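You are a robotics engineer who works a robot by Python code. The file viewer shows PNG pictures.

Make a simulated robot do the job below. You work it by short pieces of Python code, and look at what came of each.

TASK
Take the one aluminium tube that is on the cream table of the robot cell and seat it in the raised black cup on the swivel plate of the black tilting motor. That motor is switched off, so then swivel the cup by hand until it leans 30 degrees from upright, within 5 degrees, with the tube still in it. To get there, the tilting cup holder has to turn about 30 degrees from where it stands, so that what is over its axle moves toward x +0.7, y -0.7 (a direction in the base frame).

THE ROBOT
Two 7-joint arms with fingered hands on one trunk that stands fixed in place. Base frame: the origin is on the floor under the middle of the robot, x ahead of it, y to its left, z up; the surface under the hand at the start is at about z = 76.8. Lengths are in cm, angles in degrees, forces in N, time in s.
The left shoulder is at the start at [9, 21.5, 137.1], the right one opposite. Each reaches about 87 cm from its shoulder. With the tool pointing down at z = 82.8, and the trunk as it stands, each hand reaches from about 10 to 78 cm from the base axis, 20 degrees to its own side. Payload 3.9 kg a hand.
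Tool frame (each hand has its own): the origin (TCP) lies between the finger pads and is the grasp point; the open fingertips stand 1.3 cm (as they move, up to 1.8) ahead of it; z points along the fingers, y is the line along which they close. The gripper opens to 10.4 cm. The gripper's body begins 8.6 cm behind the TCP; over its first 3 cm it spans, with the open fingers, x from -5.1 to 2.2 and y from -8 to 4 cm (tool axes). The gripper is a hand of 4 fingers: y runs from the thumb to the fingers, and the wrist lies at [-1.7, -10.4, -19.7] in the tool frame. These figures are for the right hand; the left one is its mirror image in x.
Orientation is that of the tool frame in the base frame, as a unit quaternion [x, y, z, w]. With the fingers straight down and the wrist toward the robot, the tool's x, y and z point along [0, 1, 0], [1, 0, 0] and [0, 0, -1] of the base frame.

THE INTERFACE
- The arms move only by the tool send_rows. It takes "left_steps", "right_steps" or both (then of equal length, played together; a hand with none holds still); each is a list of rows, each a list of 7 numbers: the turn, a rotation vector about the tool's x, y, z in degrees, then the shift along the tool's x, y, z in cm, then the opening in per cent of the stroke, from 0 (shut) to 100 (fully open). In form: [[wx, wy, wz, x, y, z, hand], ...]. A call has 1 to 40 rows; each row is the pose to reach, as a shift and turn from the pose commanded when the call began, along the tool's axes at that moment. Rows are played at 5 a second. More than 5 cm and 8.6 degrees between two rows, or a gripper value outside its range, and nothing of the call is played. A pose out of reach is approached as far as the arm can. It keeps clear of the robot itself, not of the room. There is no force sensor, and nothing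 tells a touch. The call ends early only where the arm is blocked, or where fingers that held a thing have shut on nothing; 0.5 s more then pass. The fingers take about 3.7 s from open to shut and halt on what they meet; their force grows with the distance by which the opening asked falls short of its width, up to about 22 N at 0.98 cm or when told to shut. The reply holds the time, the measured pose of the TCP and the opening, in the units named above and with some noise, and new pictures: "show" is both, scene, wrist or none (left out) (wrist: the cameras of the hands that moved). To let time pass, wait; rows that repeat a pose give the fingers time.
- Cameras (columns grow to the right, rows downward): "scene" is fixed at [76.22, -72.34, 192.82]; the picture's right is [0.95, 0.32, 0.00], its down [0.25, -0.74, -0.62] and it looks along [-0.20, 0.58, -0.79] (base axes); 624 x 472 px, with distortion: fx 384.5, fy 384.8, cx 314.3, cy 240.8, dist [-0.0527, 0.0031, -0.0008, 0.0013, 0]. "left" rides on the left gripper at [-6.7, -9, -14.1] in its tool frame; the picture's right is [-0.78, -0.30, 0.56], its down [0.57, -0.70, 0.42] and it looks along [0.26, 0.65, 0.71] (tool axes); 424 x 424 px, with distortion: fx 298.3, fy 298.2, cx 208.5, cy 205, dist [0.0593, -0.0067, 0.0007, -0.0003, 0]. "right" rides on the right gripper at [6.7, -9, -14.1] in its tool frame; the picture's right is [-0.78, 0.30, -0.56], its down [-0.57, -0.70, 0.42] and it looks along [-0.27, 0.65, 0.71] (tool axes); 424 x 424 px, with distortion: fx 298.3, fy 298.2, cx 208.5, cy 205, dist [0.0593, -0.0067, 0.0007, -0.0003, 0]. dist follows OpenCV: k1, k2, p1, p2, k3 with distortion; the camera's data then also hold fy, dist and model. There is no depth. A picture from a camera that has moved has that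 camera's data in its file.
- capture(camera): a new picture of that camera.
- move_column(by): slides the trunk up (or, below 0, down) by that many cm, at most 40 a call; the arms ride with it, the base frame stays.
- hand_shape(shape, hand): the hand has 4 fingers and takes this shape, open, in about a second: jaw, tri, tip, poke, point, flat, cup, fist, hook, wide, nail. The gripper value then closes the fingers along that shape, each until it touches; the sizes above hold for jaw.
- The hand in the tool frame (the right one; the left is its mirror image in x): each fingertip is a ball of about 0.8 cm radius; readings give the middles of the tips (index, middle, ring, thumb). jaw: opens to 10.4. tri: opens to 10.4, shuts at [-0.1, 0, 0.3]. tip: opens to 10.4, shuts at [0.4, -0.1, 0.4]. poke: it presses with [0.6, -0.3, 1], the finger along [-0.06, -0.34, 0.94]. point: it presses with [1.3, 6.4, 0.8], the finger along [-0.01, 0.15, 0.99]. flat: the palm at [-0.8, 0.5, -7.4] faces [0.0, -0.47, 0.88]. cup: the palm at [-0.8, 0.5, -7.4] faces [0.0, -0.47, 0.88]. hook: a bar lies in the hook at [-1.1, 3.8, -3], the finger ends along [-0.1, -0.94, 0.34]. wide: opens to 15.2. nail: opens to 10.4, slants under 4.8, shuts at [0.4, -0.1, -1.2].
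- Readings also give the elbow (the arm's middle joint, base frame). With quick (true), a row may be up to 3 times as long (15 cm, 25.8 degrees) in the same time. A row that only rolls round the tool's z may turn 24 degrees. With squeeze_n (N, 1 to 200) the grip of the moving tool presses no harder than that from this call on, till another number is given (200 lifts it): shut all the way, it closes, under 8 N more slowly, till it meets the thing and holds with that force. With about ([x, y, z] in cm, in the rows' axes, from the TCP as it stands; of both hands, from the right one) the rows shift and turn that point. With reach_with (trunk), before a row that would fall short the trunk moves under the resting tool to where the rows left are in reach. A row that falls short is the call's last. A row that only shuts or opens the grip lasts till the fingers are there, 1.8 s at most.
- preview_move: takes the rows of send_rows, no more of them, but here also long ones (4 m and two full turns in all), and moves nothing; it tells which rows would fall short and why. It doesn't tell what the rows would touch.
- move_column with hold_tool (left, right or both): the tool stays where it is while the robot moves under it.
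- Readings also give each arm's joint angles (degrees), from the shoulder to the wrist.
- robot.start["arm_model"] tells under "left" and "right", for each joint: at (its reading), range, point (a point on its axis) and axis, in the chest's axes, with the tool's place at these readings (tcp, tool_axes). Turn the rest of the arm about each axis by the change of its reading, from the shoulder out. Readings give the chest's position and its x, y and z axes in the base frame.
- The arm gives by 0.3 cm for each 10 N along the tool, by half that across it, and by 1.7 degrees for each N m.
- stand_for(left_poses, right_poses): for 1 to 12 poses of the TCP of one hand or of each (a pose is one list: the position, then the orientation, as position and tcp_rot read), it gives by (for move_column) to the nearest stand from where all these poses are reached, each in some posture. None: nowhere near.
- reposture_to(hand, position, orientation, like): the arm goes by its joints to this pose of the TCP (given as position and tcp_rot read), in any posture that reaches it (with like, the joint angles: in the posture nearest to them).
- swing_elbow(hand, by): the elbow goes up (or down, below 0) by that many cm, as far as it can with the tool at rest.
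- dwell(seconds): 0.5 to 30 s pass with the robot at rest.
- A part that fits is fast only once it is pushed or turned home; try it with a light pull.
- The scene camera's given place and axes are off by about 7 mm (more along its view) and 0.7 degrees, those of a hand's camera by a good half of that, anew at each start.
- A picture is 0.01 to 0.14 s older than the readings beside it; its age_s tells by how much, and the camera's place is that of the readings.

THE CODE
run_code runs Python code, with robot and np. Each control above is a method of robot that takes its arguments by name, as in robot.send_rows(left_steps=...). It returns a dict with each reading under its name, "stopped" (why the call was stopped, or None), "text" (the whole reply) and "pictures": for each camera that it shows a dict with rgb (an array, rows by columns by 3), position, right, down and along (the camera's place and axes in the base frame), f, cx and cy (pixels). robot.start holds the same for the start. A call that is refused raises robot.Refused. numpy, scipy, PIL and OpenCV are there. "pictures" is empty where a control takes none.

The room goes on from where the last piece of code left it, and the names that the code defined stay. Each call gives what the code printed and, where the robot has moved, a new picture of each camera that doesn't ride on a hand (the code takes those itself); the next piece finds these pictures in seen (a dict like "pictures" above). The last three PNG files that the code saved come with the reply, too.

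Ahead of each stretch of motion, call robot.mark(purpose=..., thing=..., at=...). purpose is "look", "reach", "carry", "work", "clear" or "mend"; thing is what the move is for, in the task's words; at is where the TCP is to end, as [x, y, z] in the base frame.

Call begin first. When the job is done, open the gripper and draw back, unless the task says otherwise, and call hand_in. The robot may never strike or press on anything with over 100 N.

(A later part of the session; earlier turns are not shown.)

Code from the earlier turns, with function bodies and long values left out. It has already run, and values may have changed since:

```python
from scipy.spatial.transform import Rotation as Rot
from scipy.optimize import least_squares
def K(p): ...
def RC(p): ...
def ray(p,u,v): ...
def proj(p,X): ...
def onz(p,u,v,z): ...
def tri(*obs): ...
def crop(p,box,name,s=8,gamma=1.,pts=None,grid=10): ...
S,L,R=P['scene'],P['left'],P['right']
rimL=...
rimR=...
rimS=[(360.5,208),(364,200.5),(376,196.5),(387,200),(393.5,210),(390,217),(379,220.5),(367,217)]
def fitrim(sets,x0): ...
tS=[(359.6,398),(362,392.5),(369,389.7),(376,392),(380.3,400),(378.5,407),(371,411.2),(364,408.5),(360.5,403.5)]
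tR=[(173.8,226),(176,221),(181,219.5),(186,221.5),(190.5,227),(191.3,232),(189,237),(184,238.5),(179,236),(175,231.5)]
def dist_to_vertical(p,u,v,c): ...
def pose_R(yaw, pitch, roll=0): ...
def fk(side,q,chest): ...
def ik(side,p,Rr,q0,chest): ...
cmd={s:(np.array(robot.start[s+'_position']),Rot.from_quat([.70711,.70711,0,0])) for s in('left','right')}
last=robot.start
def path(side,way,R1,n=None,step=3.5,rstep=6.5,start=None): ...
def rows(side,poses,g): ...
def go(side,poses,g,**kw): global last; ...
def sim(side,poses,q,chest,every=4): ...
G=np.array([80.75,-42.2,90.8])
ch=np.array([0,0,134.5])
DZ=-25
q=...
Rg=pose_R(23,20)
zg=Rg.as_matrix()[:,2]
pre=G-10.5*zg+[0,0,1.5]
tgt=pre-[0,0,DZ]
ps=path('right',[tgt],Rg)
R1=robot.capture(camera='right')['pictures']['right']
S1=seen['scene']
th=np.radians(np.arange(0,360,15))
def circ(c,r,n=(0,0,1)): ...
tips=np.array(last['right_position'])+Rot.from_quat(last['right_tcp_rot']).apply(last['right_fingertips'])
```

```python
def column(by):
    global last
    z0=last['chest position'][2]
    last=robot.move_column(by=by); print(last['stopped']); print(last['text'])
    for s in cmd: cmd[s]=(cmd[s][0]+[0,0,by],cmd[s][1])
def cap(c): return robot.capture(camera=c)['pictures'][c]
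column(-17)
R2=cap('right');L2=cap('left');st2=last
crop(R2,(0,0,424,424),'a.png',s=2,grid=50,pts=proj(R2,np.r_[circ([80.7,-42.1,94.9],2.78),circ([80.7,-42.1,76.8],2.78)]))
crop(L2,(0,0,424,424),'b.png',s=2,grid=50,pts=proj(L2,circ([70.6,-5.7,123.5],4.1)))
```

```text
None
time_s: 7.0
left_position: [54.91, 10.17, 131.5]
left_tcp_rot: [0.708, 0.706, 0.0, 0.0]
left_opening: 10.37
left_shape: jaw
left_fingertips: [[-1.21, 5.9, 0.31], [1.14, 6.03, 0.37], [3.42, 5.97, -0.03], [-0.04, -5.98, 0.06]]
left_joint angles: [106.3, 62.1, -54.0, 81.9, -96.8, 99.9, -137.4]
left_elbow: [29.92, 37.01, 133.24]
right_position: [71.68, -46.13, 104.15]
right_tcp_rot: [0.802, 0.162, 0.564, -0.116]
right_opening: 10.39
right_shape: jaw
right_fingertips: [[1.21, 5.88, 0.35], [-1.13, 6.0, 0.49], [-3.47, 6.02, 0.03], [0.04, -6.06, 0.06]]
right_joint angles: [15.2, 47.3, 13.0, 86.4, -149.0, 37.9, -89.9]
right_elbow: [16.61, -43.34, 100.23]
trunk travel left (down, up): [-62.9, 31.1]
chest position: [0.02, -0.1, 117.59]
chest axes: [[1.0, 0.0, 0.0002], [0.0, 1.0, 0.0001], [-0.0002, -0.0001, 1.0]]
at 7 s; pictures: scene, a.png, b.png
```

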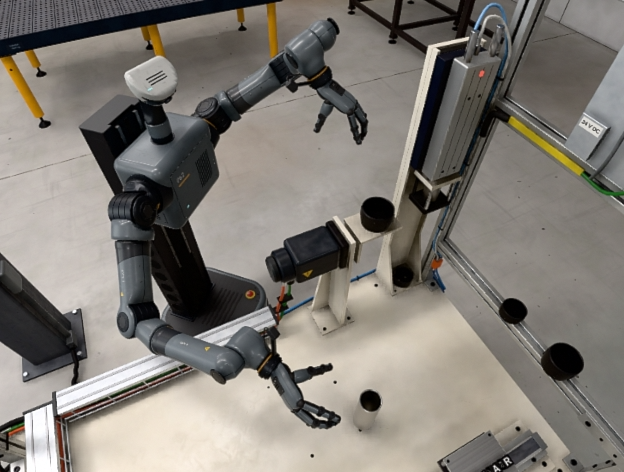

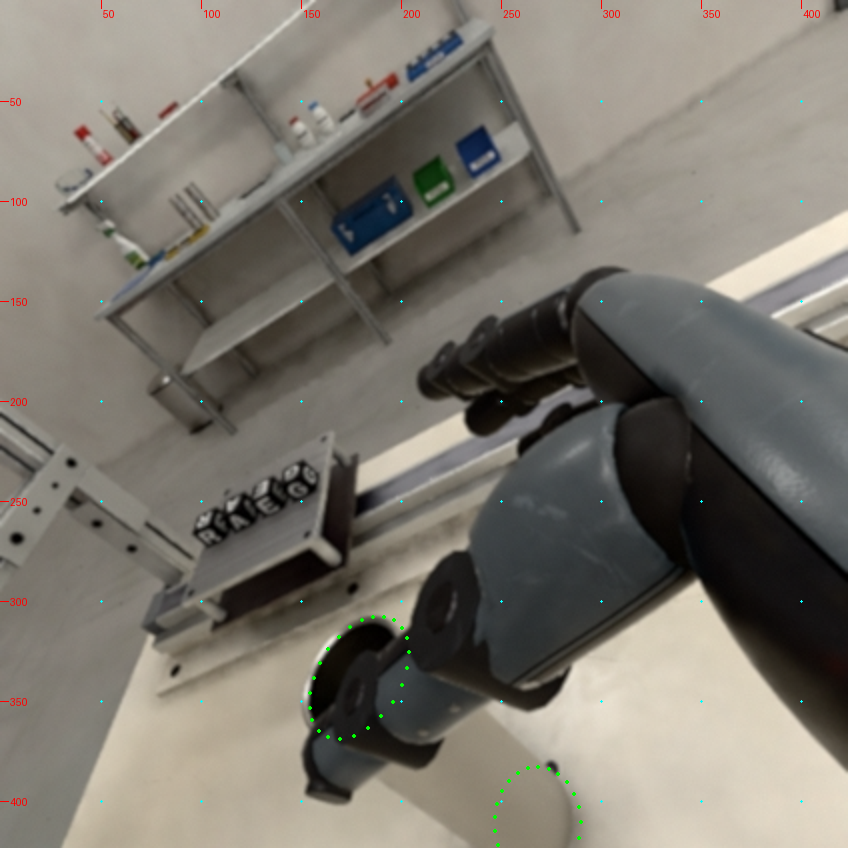

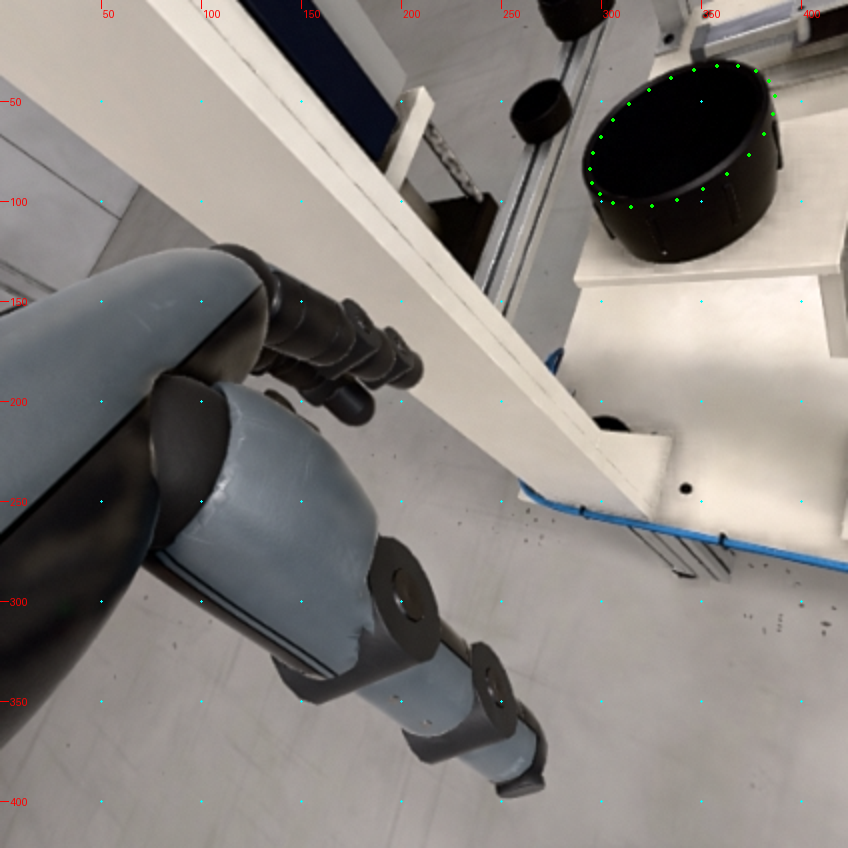

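```python
S2=seen['scene']
crop(L2,(280,20,424,185),'a.png',s=6,gamma=.6)
crop(R2,(140,295,300,424),'b.png',s=6,gamma=.8)
crop(R1,(225,365,325,424),'c.png',s=9)
```

```text
at 7 s; pictures: a.png, b.png, c.png
```

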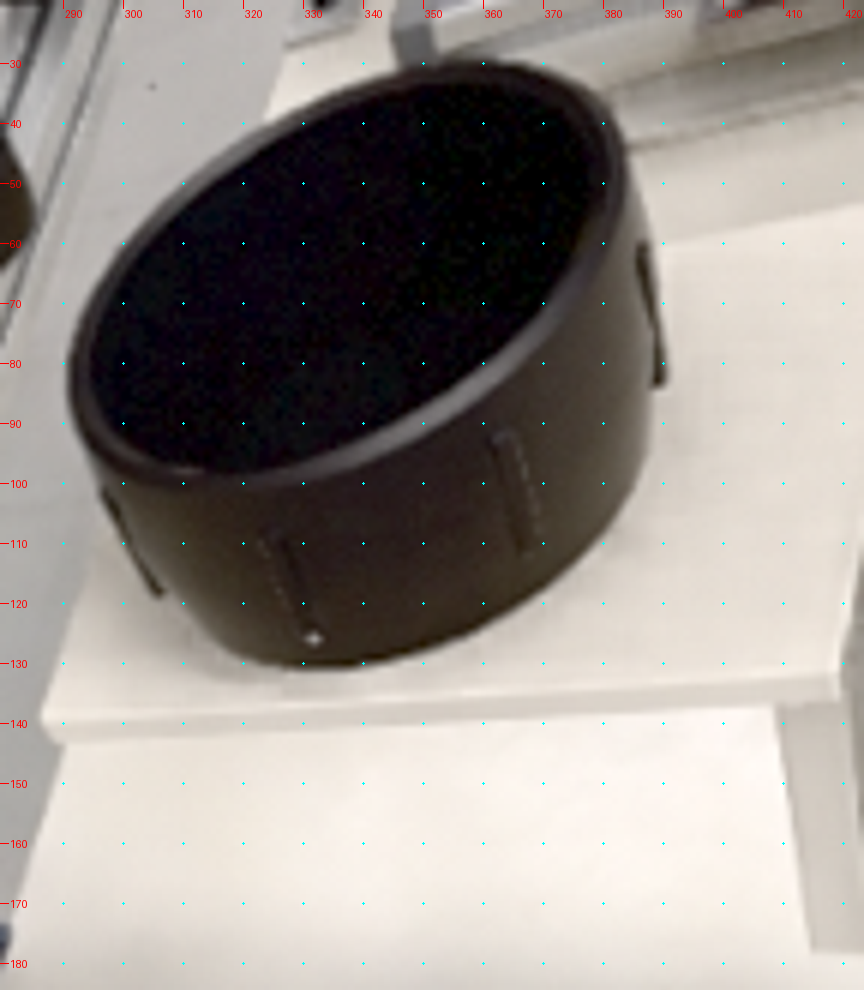

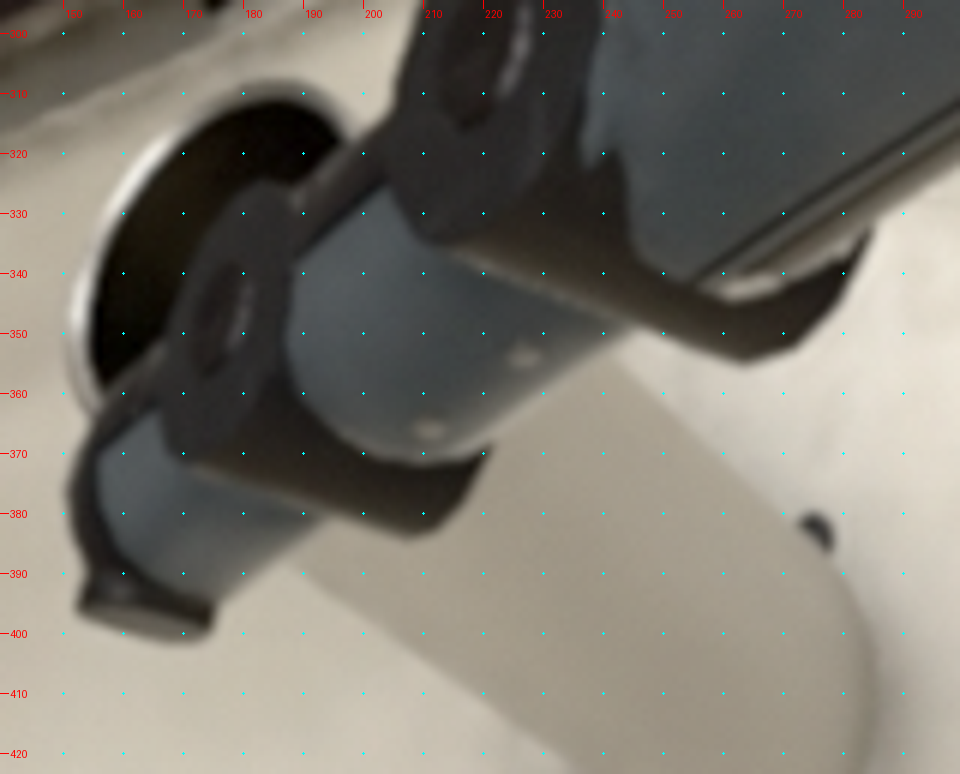

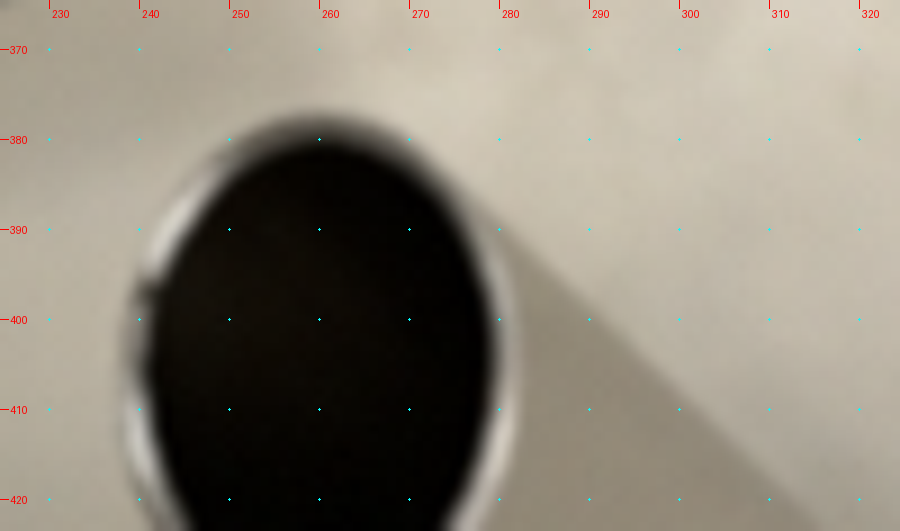

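```python
def adj(p,x):
    q=dict(p);M=RC(p);M2=Rot.from_rotvec(x[3:6],degrees=True).as_matrix()@M
    q['position']=np.array(p['position'])+M.T@x[:3];q['right'],q['down'],q['along']=M2;return q
views={'S':(S,0),'L':(L,1),'R':(R,2),'R1':(R1,2),'R2':(R2,2),'L2':(L2,1)}
rimL2=[(290.7,82),(295,68),(305,54),(320,42.3),(340,32.5),(357,29.3),(372,32),(382,41),(383.5,52),(378,67),(368,80),(352,91.5),(335,99),(318,101.5),(303,99.5),(294,93)]
tR1=[(241.3,406),(243,395),(250,384.5),(260,380),(270,383),(276.5,391),(279.3,403),(277.5,415),(274,422),(244.5,420)]
tR2=[(154.3,348),(157,336),(164,324),(174,314.5),(185,310.5),(194,315),(156.5,358)]
side={'R':[(160,233.3),(170,225.3),(150,241.8),(170,250),(180,243.5)],'S':[(356,406),(353,416),(377,413),(374,420)],'R1':[(280,389),(290,398),(310,417.5)],'R2':[(245,356),(268,378),(190,390),(230,418.5)]}
pts={'h1':{'S':(334.7,382),'R':(113.7,267)},'h2':{'S':(268.3,386.8),'R':(103,349.5)},'h3':{'S':(289.1,404.2),'R':(128.3,323)},'h4':{'S':(312,455.3),'R':(176.3,304.7)},
 'h5':{'S':(375.6,284.7),'L':(358.6,265.2),'L2':(342.5,244)},'h6':{'S':(359.7,429.8),'R2':(275,383.7)},
 'pnl':{'S':(343.5,218.5),'R':(9.5,123.5),'L2':(418.5,131.5)},'pnr':{'S':(359.5,243),'R':(81,128.5)},'pfl':{'L':(327.3,201.5),'L2':(286.5,138.3)},
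 'mend':{'S':(271.5,269),'R':(76,288)}}
X0={k:tri(*[(views[n][0],*uv) for n,uv in o.items()])[0] for k,o in pts.items()}
names=list(pts)
def res(x):
    V={n:adj(p,x[6*i:6*i+6]) for n,(p,i) in views.items()}
    r=list(x[:6]/[.5,.5,.8,.5,.5,.5])+list(x[6:18]/.3)
    c=x[18:22];t=x[22:27]
    for n,ps_ in [('S',rimS),('L',rimL),('R',rimR),('L2',rimL2)]:
        sc=V[n]['f']/np.linalg.norm(V[n]['position']-c[:3])*0.5
        r+=[(np.linalg.norm(onz(V[n],u,v,c[2])[:2]-c[:2])-c[3])*sc for u,v in ps_]
    for n,ps_ in [('S',tS),('R',tR),('R1',tR1),('R2',tR2)]:
        sc=V[n]['f']/np.linalg.norm(V[n]['position']-t[:3])*0.5
        r+=[(np.linalg.norm(onz(V[n],u,v,t[2])[:2]-t[:2])-t[3])*sc for u,v in ps_]
        r+=[(abs(dist_to_vertical(V[n],u,v,t[:2]))-t[4])*sc for u,v in side[n]]
    for j,k in enumerate(names):
        X=x[27+3*j:30+3*j]
        for n,uv in pts[k].items(): r+=list((proj(V[n],X)[0]-uv)/(0.8 if k[0]=='h' else 1.5))
        if k[0]=='h': r.append((X[2]-76.8)/.15)
    r+=list((proj(V['S'],tips[[0,3]])-[[343,394.3],[332.5,335.5]]).ravel()/1.5)
    return np.array(r)
x0=np.r_[np.zeros(18),70.6,-5.7,123.5,4.1,80.7,-42.1,94.9,2.5,2.8,np.concatenate([X0[k] for k in names])]
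sol=least_squares(res,x0);xb=sol.x
print(xb[:18].reshape(3,6),np.std(sol.fun));print('cup',xb[18:22],'tube',xb[22:27])
for j,k in enumerate(names): print(k,xb[27+3*j:30+3*j])
CAL={'scene':xb[:6],'left':xb[6:12],'right':xb[12:18]}
La=adj(L,CAL['left']);L2a=adj(L2,CAL['left'])
print('bolt',[onz(La,371.5,175.3,z) for z in (118.6,119,119.5,120)])
print('inner r',[np.linalg.norm(onz(L2a,u,v,xb[20])[:2]-xb[18:20]).round(2) for u,v in [(294.5,82),(380,48),(320,98),(355,33),(360,80)]])
```

```text
[[-0.24  0.17 -0.66 -0.3  -0.38  0.24]
 [ 0.27 -0.02  0.07  0.1  -0.02 -0.15]
 [ 0.03 -0.15 -0.16  0.02 -0.12  0.08]] 0.3008397515543914
cup [ 70.33  -5.64 123.81   4.11] tube [ 81.16 -42.06  94.7    2.54   2.88]
h1 [ 70.54 -34.43  76.78]
h2 [ 52.21 -42.36  76.8 ]
h3 [ 59.9  -45.04  76.8 ]
h4 [ 70.53 -55.64  76.79]
h5 [74.46  3.2  76.82]
h6 [ 81.15 -45.04  76.78]
pnl [ 62.37  -7.34 118.65]
pnr [ 68.52 -13.57 118.79]
pfl [ 70.48   1.33 119.54]
mend [ 49.54 -26.05 115.16]
bolt [array([ 70.72,  -5.86, 118.6 ]), array([ 70.49,  -5.77, 119.  ]), array([ 70.2 ,  -5.67, 119.5 ]), array([ 69.92,  -5.56, 120.  ])]
inner r [np.float64(3.75), np.float64(3.75), np.float64(3.71), np.float64(3.7), np.float64(3.63)]
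at 7 s; pictures: none, as the robot has not moved
```

```python
hz=np.array([np.cos(np.radians(23)),np.sin(np.radians(23)),0])
G=np.array([81.15,-42.06,90.5])+0.5*hz
ps=path('right',[G-5.5*hz+[0,0,5],G],Rg,n=11)
print(robot.preview_move(right_steps=rows('right',ps,100))['text'])
robot.mark(purpose='reach',thing='aluminium tube',at=G.tolist())
go('right',ps,100)
def capa(c): return adj(cap(c),CAL[c])
R3=capa('right');S3=capa('scene')
tb=np.r_[circ([81.16,-42.06,94.7],2.88),circ([81.16,-42.06,76.8],2.88)]
crop(R3,(0,0,424,424),'a.png',s=2,grid=50,pts=proj(R3,tb))
crop(S3,(290,330,410,460),'b.png',s=7,gamma=.7)
```

```text
every row is in reach
right fingertips at the last pose, as now bent (base frame): [[84.6, -47.1, 91.6], [84.0, -47.5, 89.4], [82.9, -47.9, 87.3], [79.4, -36.4, 90.6]]
stopped None want [ 81.61 -41.86  90.5 ] [0.803, 0.163, 0.562, -0.114]
time_s: 9.5
left_position: [54.96, 10.19, 131.46]
left_tcp_rot: [0.707, 0.707, 0.0, 0.0]
left_opening: 10.37
left_shape: jaw
left_fingertips: [[-1.21, 5.9, 0.31], [1.14, 6.03, 0.37], [3.42, 5.97, -0.03], [-0.04, -5.98, 0.06]]
left_joint angles: [106.3, 62.1, -54.0, 82.0, -96.8, 99.9, -137.3]
left_elbow: [29.92, 37.01, 133.24]
right_position: [81.69, -41.9, 90.49]
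right_tcp_rot: [0.802, 0.162, 0.564, -0.116]
right_opening: 10.39
right_shape: jaw
right_fingertips: [[1.21, 5.88, 0.35], [-1.13, 6.0, 0.49], [-3.47, 6.02, 0.03], [0.04, -6.06, 0.06]]
right_joint angles: [33.3, 34.7, 0.8, 50.6, -161.0, 15.2, -89.8]
right_elbow: [25.64, -36.84, 100.01]
right joints allow a turn about the tool's z of: [80.0, -50.0]
trunk travel left (down, up): [-62.9, 31.1]
chest position: [0.08, 0.07, 117.49]
chest axes: [[1.0, 0.0001, -0.0004], [-0.0001, 1.0, 0.0], [0.0004, 0.0, 1.0]]
at 10 s; pictures: scene, a.png, b.png
```

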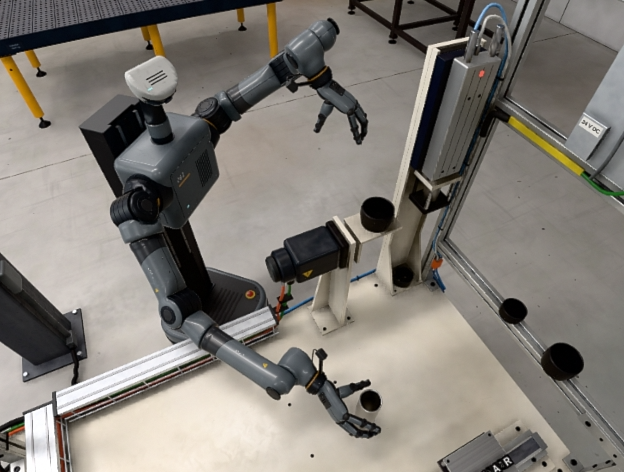

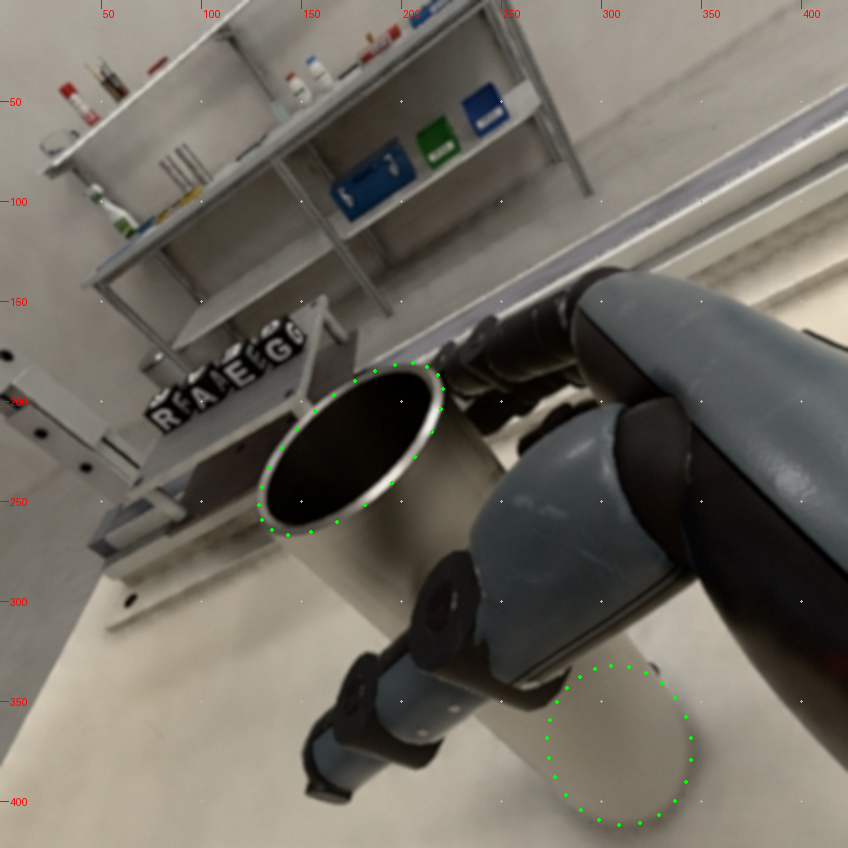

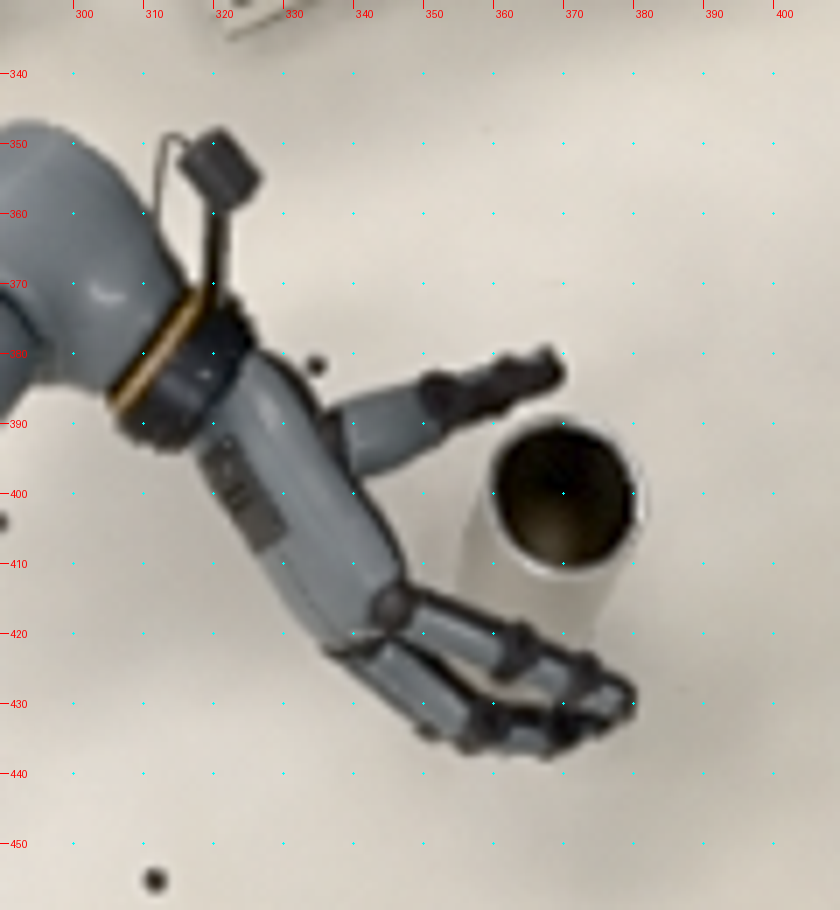

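```python
go('right',[cmd['right']],0,squeeze_n=12)
R4=capa('right');S4=capa('scene')
crop(R4,(0,0,424,424),'a.png',s=2,grid=50,pts=proj(R4,tb))
crop(S4,(290,330,410,460),'b.png',s=7,gamma=.7)
```

```text
stopped None want [ 81.61 -41.86  90.5 ] [0.803, 0.163, 0.562, -0.114]
time_s: 12.4
left_position: [54.94, 10.16, 131.47]
left_tcp_rot: [0.707, 0.707, 0.0, 0.0]
left_opening: 10.37
left_shape: jaw
left_fingertips: [[-1.21, 5.9, 0.31], [1.14, 6.03, 0.37], [3.42, 5.97, -0.03], [-0.04, -5.98, 0.06]]
left_joint angles: [106.3, 62.1, -54.0, 82.0, -96.7, 99.9, -137.3]
left_elbow: [29.92, 37.01, 133.24]
right_position: [81.67, -41.9, 90.52]
right_tcp_rot: [0.802, 0.163, 0.564, -0.115]
right_opening: 4.79
right_shape: jaw
right_fingertips: [[0.97, 2.82, 0.41], [-1.09, 3.1, 0.41], [-3.24, 3.07, 0.03], [-0.07, -3.69, 0.32]]
right_joint angles: [33.3, 34.6, 0.9, 50.7, -161.2, 15.3, -89.8]
right_elbow: [25.68, -37.0, 99.88]
right joints allow a turn about the tool's z of: [80.0, -50.0]
trunk travel left (down, up): [-62.9, 31.1]
chest position: [0.06, 0.05, 117.5]
chest axes: [[1.0, 0.0, -0.0002], [0.0, 1.0, 0.0002], [0.0002, -0.0002, 1.0]]
at 12 s; pictures: scene, a.png, b.png
```

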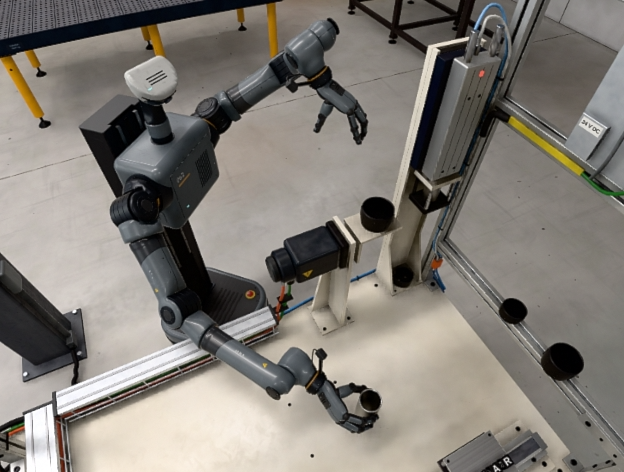

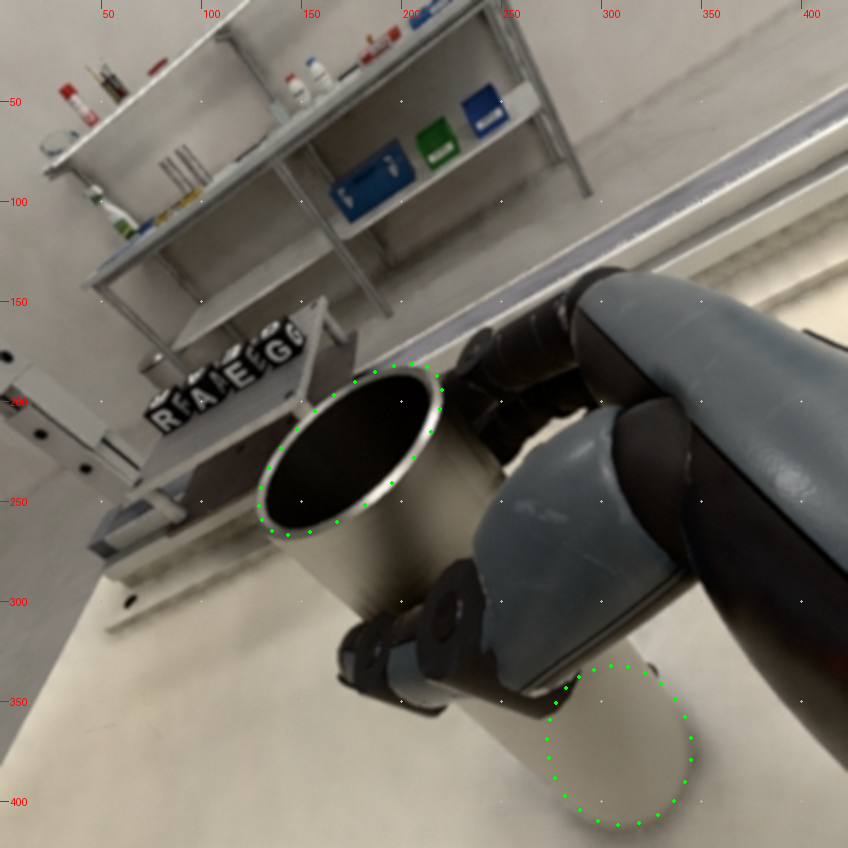

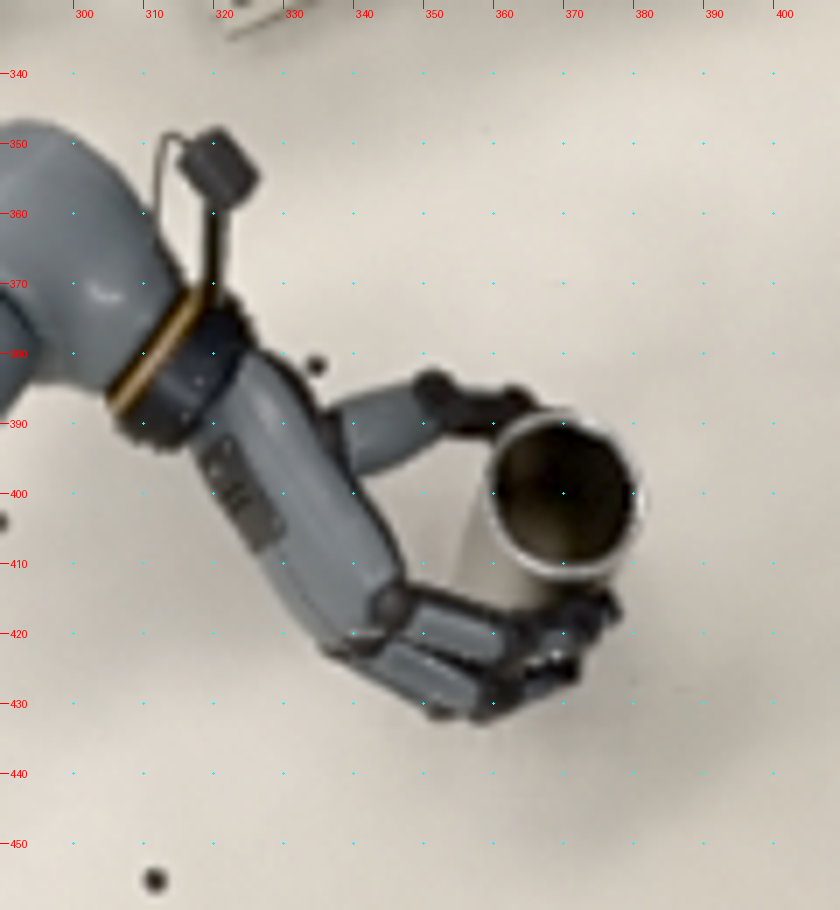

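```python
CUP=np.array([70.33,-5.64,119.3])
robot.mark(purpose='carry',thing='aluminium tube',at=[71.0,-5.6,133.0])
column(17)
R5=capa('right');S5=capa('scene');st5=last
crop(R5,(0,0,424,424),'a.png',s=2,grid=50,pts=proj(R5,tb+[0,0,17]))
crop(S5,(300,320,420,450),'b.png',s=7,gamma=.7,pts=proj(S5,tb+[0,0,17]))
```

```text
None
time_s: 15.0
left_position: [55.03, 10.3, 148.26]
left_tcp_rot: [0.707, 0.707, 0.0, 0.0]
left_opening: 10.37
left_shape: jaw
left_fingertips: [[-1.21, 5.9, 0.31], [1.14, 6.03, 0.37], [3.42, 5.97, -0.03], [-0.04, -5.98, 0.06]]
left_joint angles: [105.7, 62.2, -53.5, 82.3, -97.1, 100.0, -137.3]
left_elbow: [29.99, 37.09, 149.97]
right_position: [81.71, -41.9, 107.45]
right_tcp_rot: [0.802, 0.163, 0.563, -0.115]
right_opening: 4.76
right_shape: jaw
right_fingertips: [[0.95, 2.75, 0.4], [-1.09, 3.1, 0.41], [-3.24, 3.07, 0.03], [-0.05, -3.65, 0.31]]
right_joint angles: [33.1, 33.8, 2.1, 50.5, -160.7, 15.1, -91.5]
right_elbow: [25.57, -36.85, 117.05]
trunk travel left (down, up): [-79.9, 14.1]
chest position: [0.16, -0.02, 134.57]
chest axes: [[1.0, 0.0, -0.001], [0.0, 1.0, 0.0002], [0.001, -0.0002, 1.0]]
at 15 s; pictures: scene, a.png, b.png
```

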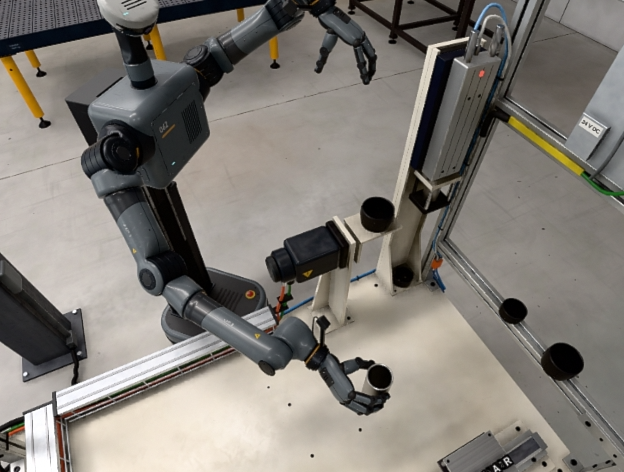

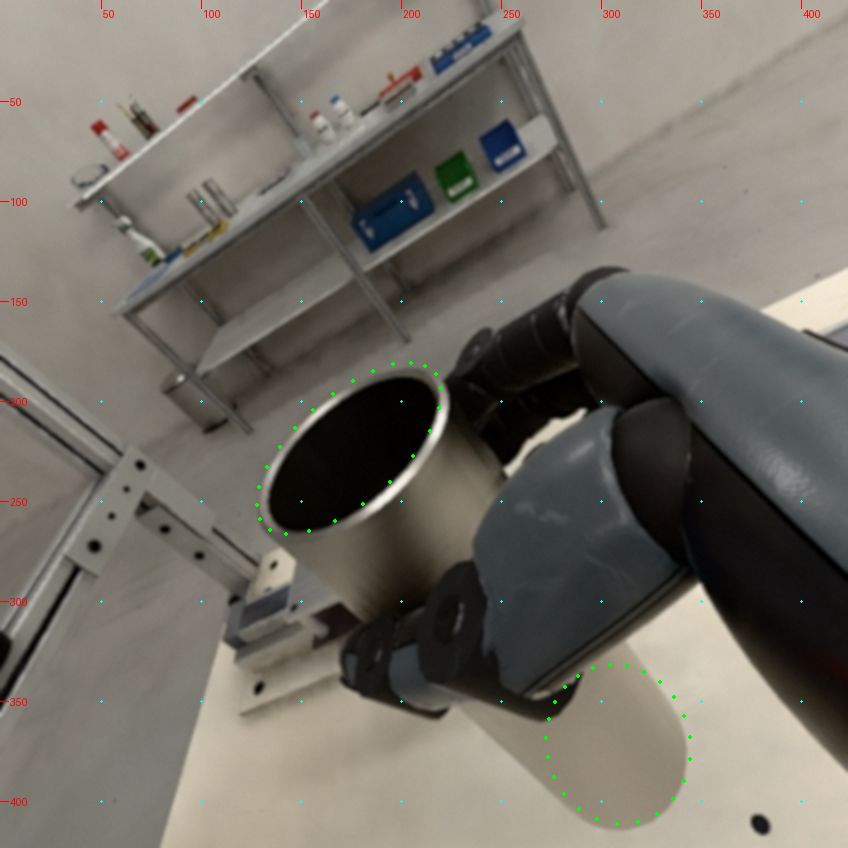

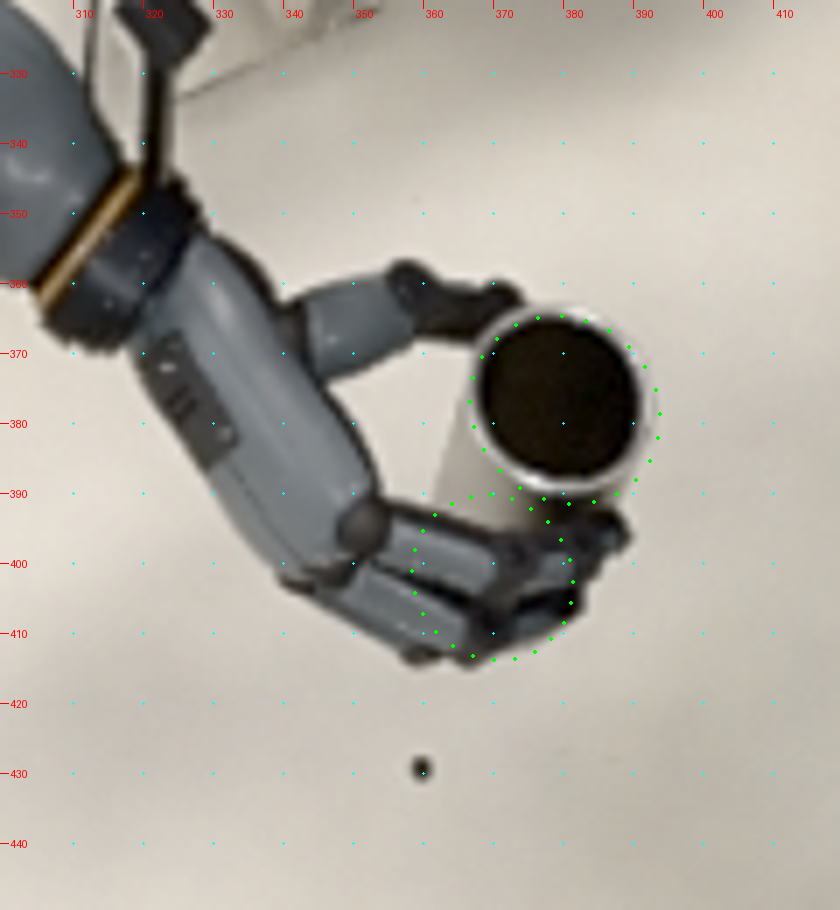

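```python
AZ=44.4
ax=np.array([np.cos(np.radians(AZ)),np.sin(np.radians(AZ)),0]); dn=np.array([ax[1],-ax[0],0]); up=np.array([0,0,1.])
tb_tool=Rg.inv().apply(np.array([81.05,-41.95,76.8])-G)
Rp=pose_R(47,20)
H=CUP+0.35*dn+[0,0,7.0]-Rp.apply(tb_tool); print(H)
ps=path('right',[[80,-39.5,127],[75.5,-23,141],H],Rp,n=22)
sim('right',ps,last['right_joint angles'],ch,3)
print(robot.preview_move(right_steps=rows('right',ps,0))['text'])
go('right',ps,0)
R6=capa('right');S6=capa('scene');L6=capa('left');st6=last
def tubepts(b,n=(0,0,1)): return np.r_[circ(b,2.88,n),circ(b+17.9*np.array(n),2.88,n)]
b=H+Rp.apply(tb_tool); mdl=np.r_[tubepts(b),circ([70.33,-5.64,123.81],4.11)]
crop(R6,(0,0,424,424),'a.png',s=2,grid=50,pts=proj(R6,mdl))
crop(S6,(330,130,450,260),'b.png',s=7,gamma=.7,pts=proj(S6,mdl))
crop(L6,(280,0,424,220),'c.png',s=5,gamma=.7,pts=proj(L6,mdl))
```

```text
[ 71.05  -5.58 140.  ]
[ 81.5 -41.9 108.8] [  33.   35.    1.   53. -159.   17.  -92.] 0.0 elb [ 26. -37. 117.] wr [ 60. -40. 114.]
[ 81.2 -41.9 115.2] [  33.   41.   -0.   60. -150.   24.  -95.] 0.0 elb [ 25. -39. 119.] wr [ 59. -41. 120.]
[ 80.4 -40.7 123.8] [  35.   46.    0.   67. -143.   34.  -98.] 0.0 elb [ 25. -41. 121.] wr [ 59. -41. 129.]
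[ 78.9 -35.9 132.7] [  40.   49.    1.   76. -141.   46.  -96.] 0.0 elb [ 26. -42. 123.] wr [ 57. -38. 138.]
[ 76.7 -27.5 139.3] [  46.   49.   -1.   85. -143.   57.  -90.] 0.0 elb [ 28. -41. 125.] wr [ 55. -31. 144.]
[ 74.3 -18.3 141.6] [  51.   45.   -6.   93. -148.   65.  -83.] 0.0 elb [ 31. -39. 126.] wr [ 53. -23. 147.]
[ 72.3 -10.6 141. ] [  53.   40.  -11.   98. -152.   68.  -77.] 0.0 elb [ 32. -36. 125.] wr [ 51. -17. 146.]
[ 71.1  -5.6 140. ] [  55.   36.  -14.  100. -156.   70.  -74.] 0.0 elb [ 33. -34. 125.] wr [ 50. -12. 145.]
every row is in reach
right fingertips at the last pose, as now bent (base frame): [[73.5, -7.0, 140.8], [73.3, -7.7, 139.0], [72.6, -8.5, 137.1], [68.5, -2.9, 139.9]]
stopped None want [ 71.05  -5.58 140.  ] [0.751, 0.327, 0.526, -0.229]
time_s: 20.3
left_position: [55.08, 10.22, 148.55]
left_tcp_rot: [0.707, 0.707, 0.0, 0.0]
left_opening: 10.37
left_shape: jaw
left_fingertips: [[-1.21, 5.9, 0.31], [1.14, 6.03, 0.37], [3.42, 5.97, -0.03], [-0.04, -5.98, 0.06]]
left_joint angles: [105.9, 62.0, -53.5, 82.0, -97.1, 100.2, -137.4]
left_elbow: [29.8, 36.84, 150.04]
right_position: [71.15, -5.8, 140.01]
right_tcp_rot: [0.752, 0.325, 0.526, -0.227]
right_opening: 4.66
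right_shape: jaw
right_fingertips: [[0.95, 2.75, 0.4], [-1.09, 3.1, 0.41], [-3.24, 3.07, 0.03], [0.08, -3.72, 0.38]]
right_joint angles: [55.0, 37.1, -15.4, 99.8, -155.4, 69.8, -73.2]
right_elbow: [32.74, -34.58, 125.25]
right joints allow a turn about the tool's z of: [240.0, -200.0]
trunk travel left (down, up): [-79.9, 14.1]
chest position: [0.09, 0.01, 134.55]
chest axes: [[1.0, 0.0, -0.0006], [0.0, 1.0, 0.0001], [0.0006, -0.0001, 1.0]]
at 20 s; pictures: scene, a.png, b.png, c.png
```

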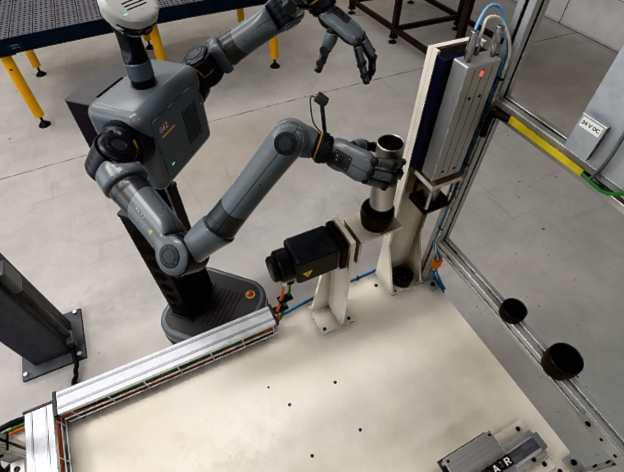

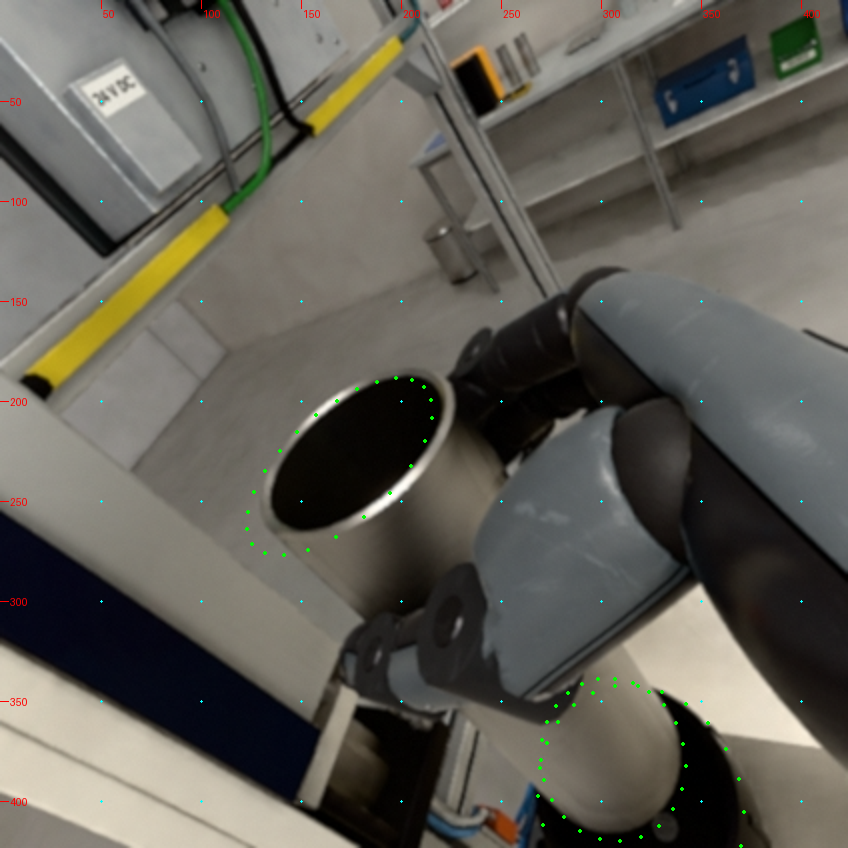

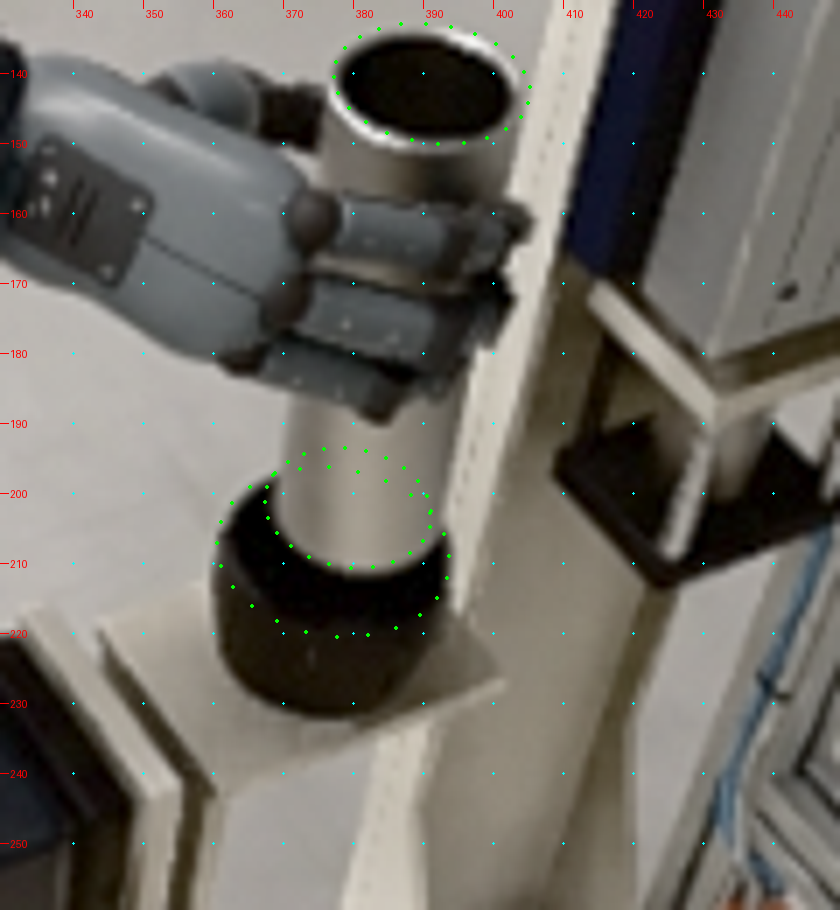

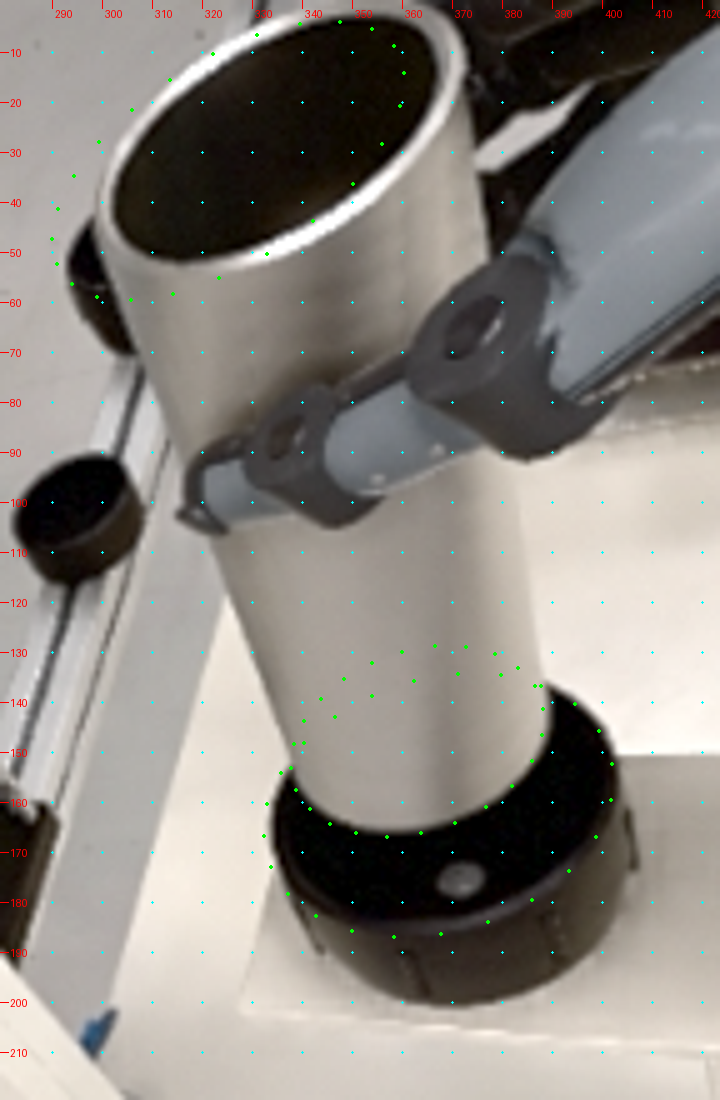

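```python
def onplane(p,u,v,c,n):
    o,d=ray(p,u,v); return o+d*((c-o)@n)/(d@n)
thf=np.radians(np.arange(0,360,1.))
def circf(c,r,n):
    a=np.cross(n,[1,0,0]);a/=np.linalg.norm(a);b=np.cross(n,a)
    return c+r*(np.outer(np.cos(thf),a)+np.outer(np.sin(thf),b))
def d_circ(p,uv,c,r,n):
    cc=proj(p,circf(c,r,n));out=[]
    for q in np.array(uv,float):
        i=np.argmin(((cc-q)**2).sum(1));t=cc[(i+1)%360]-cc[i-1];t/=np.linalg.norm(t);e=q-cc[i];out.append(t[0]*e[1]-t[1]*e[0])
    return out
def d_side(p,uv,c,r,n):
    out=[]
    for u,v in uv:
        o,d=ray(p,u,v);m=np.cross(d,n);m/=np.linalg.norm(m);out.append((abs((c-o)@m)-r)*p['f']/np.linalg.norm(c-o))
    return out
def nvec(a,b):
    n=up+np.tan(np.radians(a))*ax+np.tan(np.radians(b))*dn; return n/np.linalg.norm(n)
def fittube(obs,b0,a0=(0,0)):
    def f(x):
        n=nvec(x[3],x[4]);r=[]
        for p,kind,uv in obs:
            if kind=='topin': r+=d_circ(p,uv,x[:3]+17.9*n,2.56,n)
            if kind=='bot': r+=d_circ(p,uv,x[:3],2.87,n)
            if kind=='side': r+=d_side(p,uv,x[:3]+9*n,2.88,n)
        return r
    s=least_squares(f,[*b0,*a0],diff_step=None); return s.x,np.std(s.fun)
obs=[(L6,'topin',[(302,41),(306,28),(320,15),(340,5),(355,2.5),(365,8),(366.5,16),(360,29),(345,41),(330,49),(315,52),(305,49)]),
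(L6,'bot',[(341,160),(350,165),(360,166),(372,163.5),(383,156),(389,147)]),
(L6,'side',[(304,62),(324,114),(334,140),(376,40),(385,115),(387.5,132)]),
(S6,'topin',[(378,141),(382,136),(390,134.3),(398,137),(402.8,143),(399,148),(391,149.3),(383,147)]),
(S6,'bot',[(368,203),(372,208.5),(381,211.5),(389,209)]),
(R6,'topin',[(135,250),(145,223),(170,200),(200,187.5),(219,197),(215,220),(190,246),(160,263),(143,263)]),
(R6,'bot',[(280,403),(295,413),(310,415),(328,407),(339,385)]),(R6,'side',[(242,366),(265,389),(315,331),(150,283),(170,301),(240,220)])]
x,e=fittube(obs,b);print(x,e,'rel cup (ax,dn,z)',[(x[:3]-CUP)@v for v in(ax,dn,up)])
print('bolt',tri((L6,371.6,175.3),(R6,332.5,413)))
print('rim now',fitrim([(L6,rimL),(S6,rimS)],[70.3,-5.6,123.8,4.1]))
```

```text
[ 70.75  -5.98 126.43  -2.17  -0.01] 1.234427653868481 rel cup (ax,dn,z) [np.float64(0.062053141178052745), np.float64(0.5415341732359449), np.float64(7.130244334088957)]
bolt (array([ 70.12,  -5.65, 119.93]), [0.09, 0.09])
rim now (array([ 70.31,  -5.77, 123.86,   4.07]), np.float64(0.03992277685461849))
at 20 s; pictures: none, as the robot has not moved
```

```python
for p in (La,L6):
    c=least_squares(lambda x:d_circ(p,rimL,np.array([x[0],x[1],123.83]),x[2],up),[70.3,-5.6,4.1]).x
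    z=least_squares(lambda z:onz(p,371.5,175.3,z[0])[:2]-c[:2],[119.]);print(c,z.x,z.fun)
botL2=[(316,126),(322,129.5),(334,131),(350,128),(365,121),(378,111),(386,99)]
botL=[(350,195),(360,199.3),(370,200.5),(380,199.3),(392,194.5),(401,186)]
botR=[(8,85),(18,96),(32,104),(48,106.5),(60,104.5)]
botS=[(363,226),(369,230.5),(377,232),(385,229.5)]
Ra=adj(R,CAL['right']);Sa=adj(S,CAL['scene'])
s=least_squares(lambda x:sum([d_circ(p,uv,x[:3],x[3],up) for p,uv in[(L2a,botL2),(La,botL),(Ra,botR),(Sa,botS)]],[]),[70.3,-5.6,119,4]);print('cup base',s.x,np.std(s.fun))
crop(R6,(255,325,395,424),'a.png',s=7,gamma=.5)
```

```text
[70.24 -5.68  4.08] [119.45] [-0. -0.]
[70.31 -5.78  4.08] [119.43] [0. 0.]
cup base [ 70.19  -5.58 119.18   3.87] 0.5105340067863396
at 20 s; pictures: a.png
```

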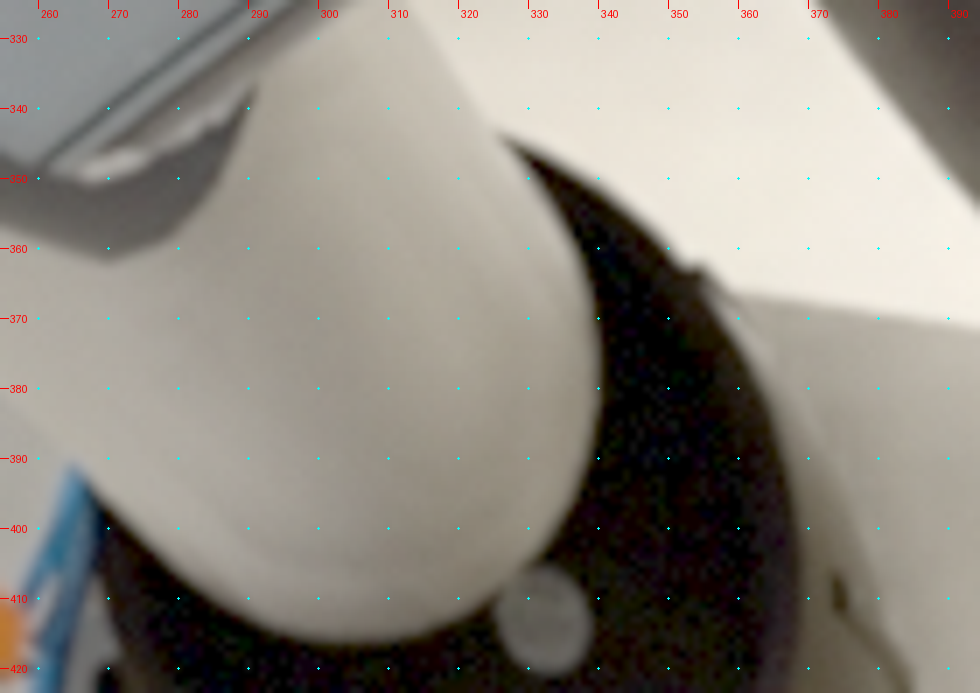

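```python
CUP=np.array([70.28,-5.68,119.3])
bt=Rp.inv().apply(x[:3]-H)
Rq=Rot.from_rotvec(np.cross(up,ax)*2.1,degrees=True)*Rp
Q=CUP+0.42*dn-Rq.apply(bt);print(Q)
robot.mark(purpose='carry',thing='aluminium tube',at=Q.tolist())
ps=path('right',[Q],Rq,n=9)
go('right',ps,0)
R7=capa('right');S7=capa('scene');L7=capa('left');st7=last
b=Q+Rq.apply(bt); mdl=np.r_[tubepts(b),circ([70.28,-5.68,123.83],4.1)]
crop(R7,(0,0,424,424),'a.png',s=2,grid=50,pts=proj(R7,mdl))
crop(S7,(330,130,450,260),'b.png',s=7,gamma=.7,pts=proj(S7,mdl))
crop(L7,(280,0,424,220),'c.png',s=5,gamma=.7,pts=proj(L7,mdl))
```

```text
[ 71.23  -5.23 132.84]
stopped None want [ 71.23  -5.23 132.84] [0.761, 0.33, 0.512, -0.223]
time_s: 22.4
left_position: [55.08, 10.23, 148.56]
left_tcp_rot: [0.707, 0.707, 0.0, 0.0]
left_opening: 10.37
left_shape: jaw
left_fingertips: [[-1.21, 5.9, 0.31], [1.14, 6.03, 0.37], [3.42, 5.97, -0.03], [-0.04, -5.98, 0.06]]
left_joint angles: [106.0, 62.0, -53.5, 81.9, -97.1, 100.2, -137.4]
left_elbow: [29.8, 36.84, 150.04]
right_position: [71.16, -5.25, 133.05]
right_tcp_rot: [0.762, 0.328, 0.511, -0.224]
right_opening: 4.66
right_shape: jaw
right_fingertips: [[0.95, 2.75, 0.4], [-1.09, 3.1, 0.41], [-3.24, 3.07, 0.03], [0.08, -3.72, 0.38]]
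right_joint angles: [48.7, 36.4, -18.6, 101.5, -159.2, 66.1, -71.1]
right_elbow: [31.32, -35.15, 122.22]
right joints allow a turn about the tool's z of: [230.0, -190.0]
trunk travel left (down, up): [-79.9, 14.1]
chest position: [0.09, 0.01, 134.53]
chest axes: [[1.0, 0.0, -0.0006], [0.0, 1.0, 0.0001], [0.0006, -0.0001, 1.0]]
at 22 s; pictures: scene, a.png, b.png, c.png
```

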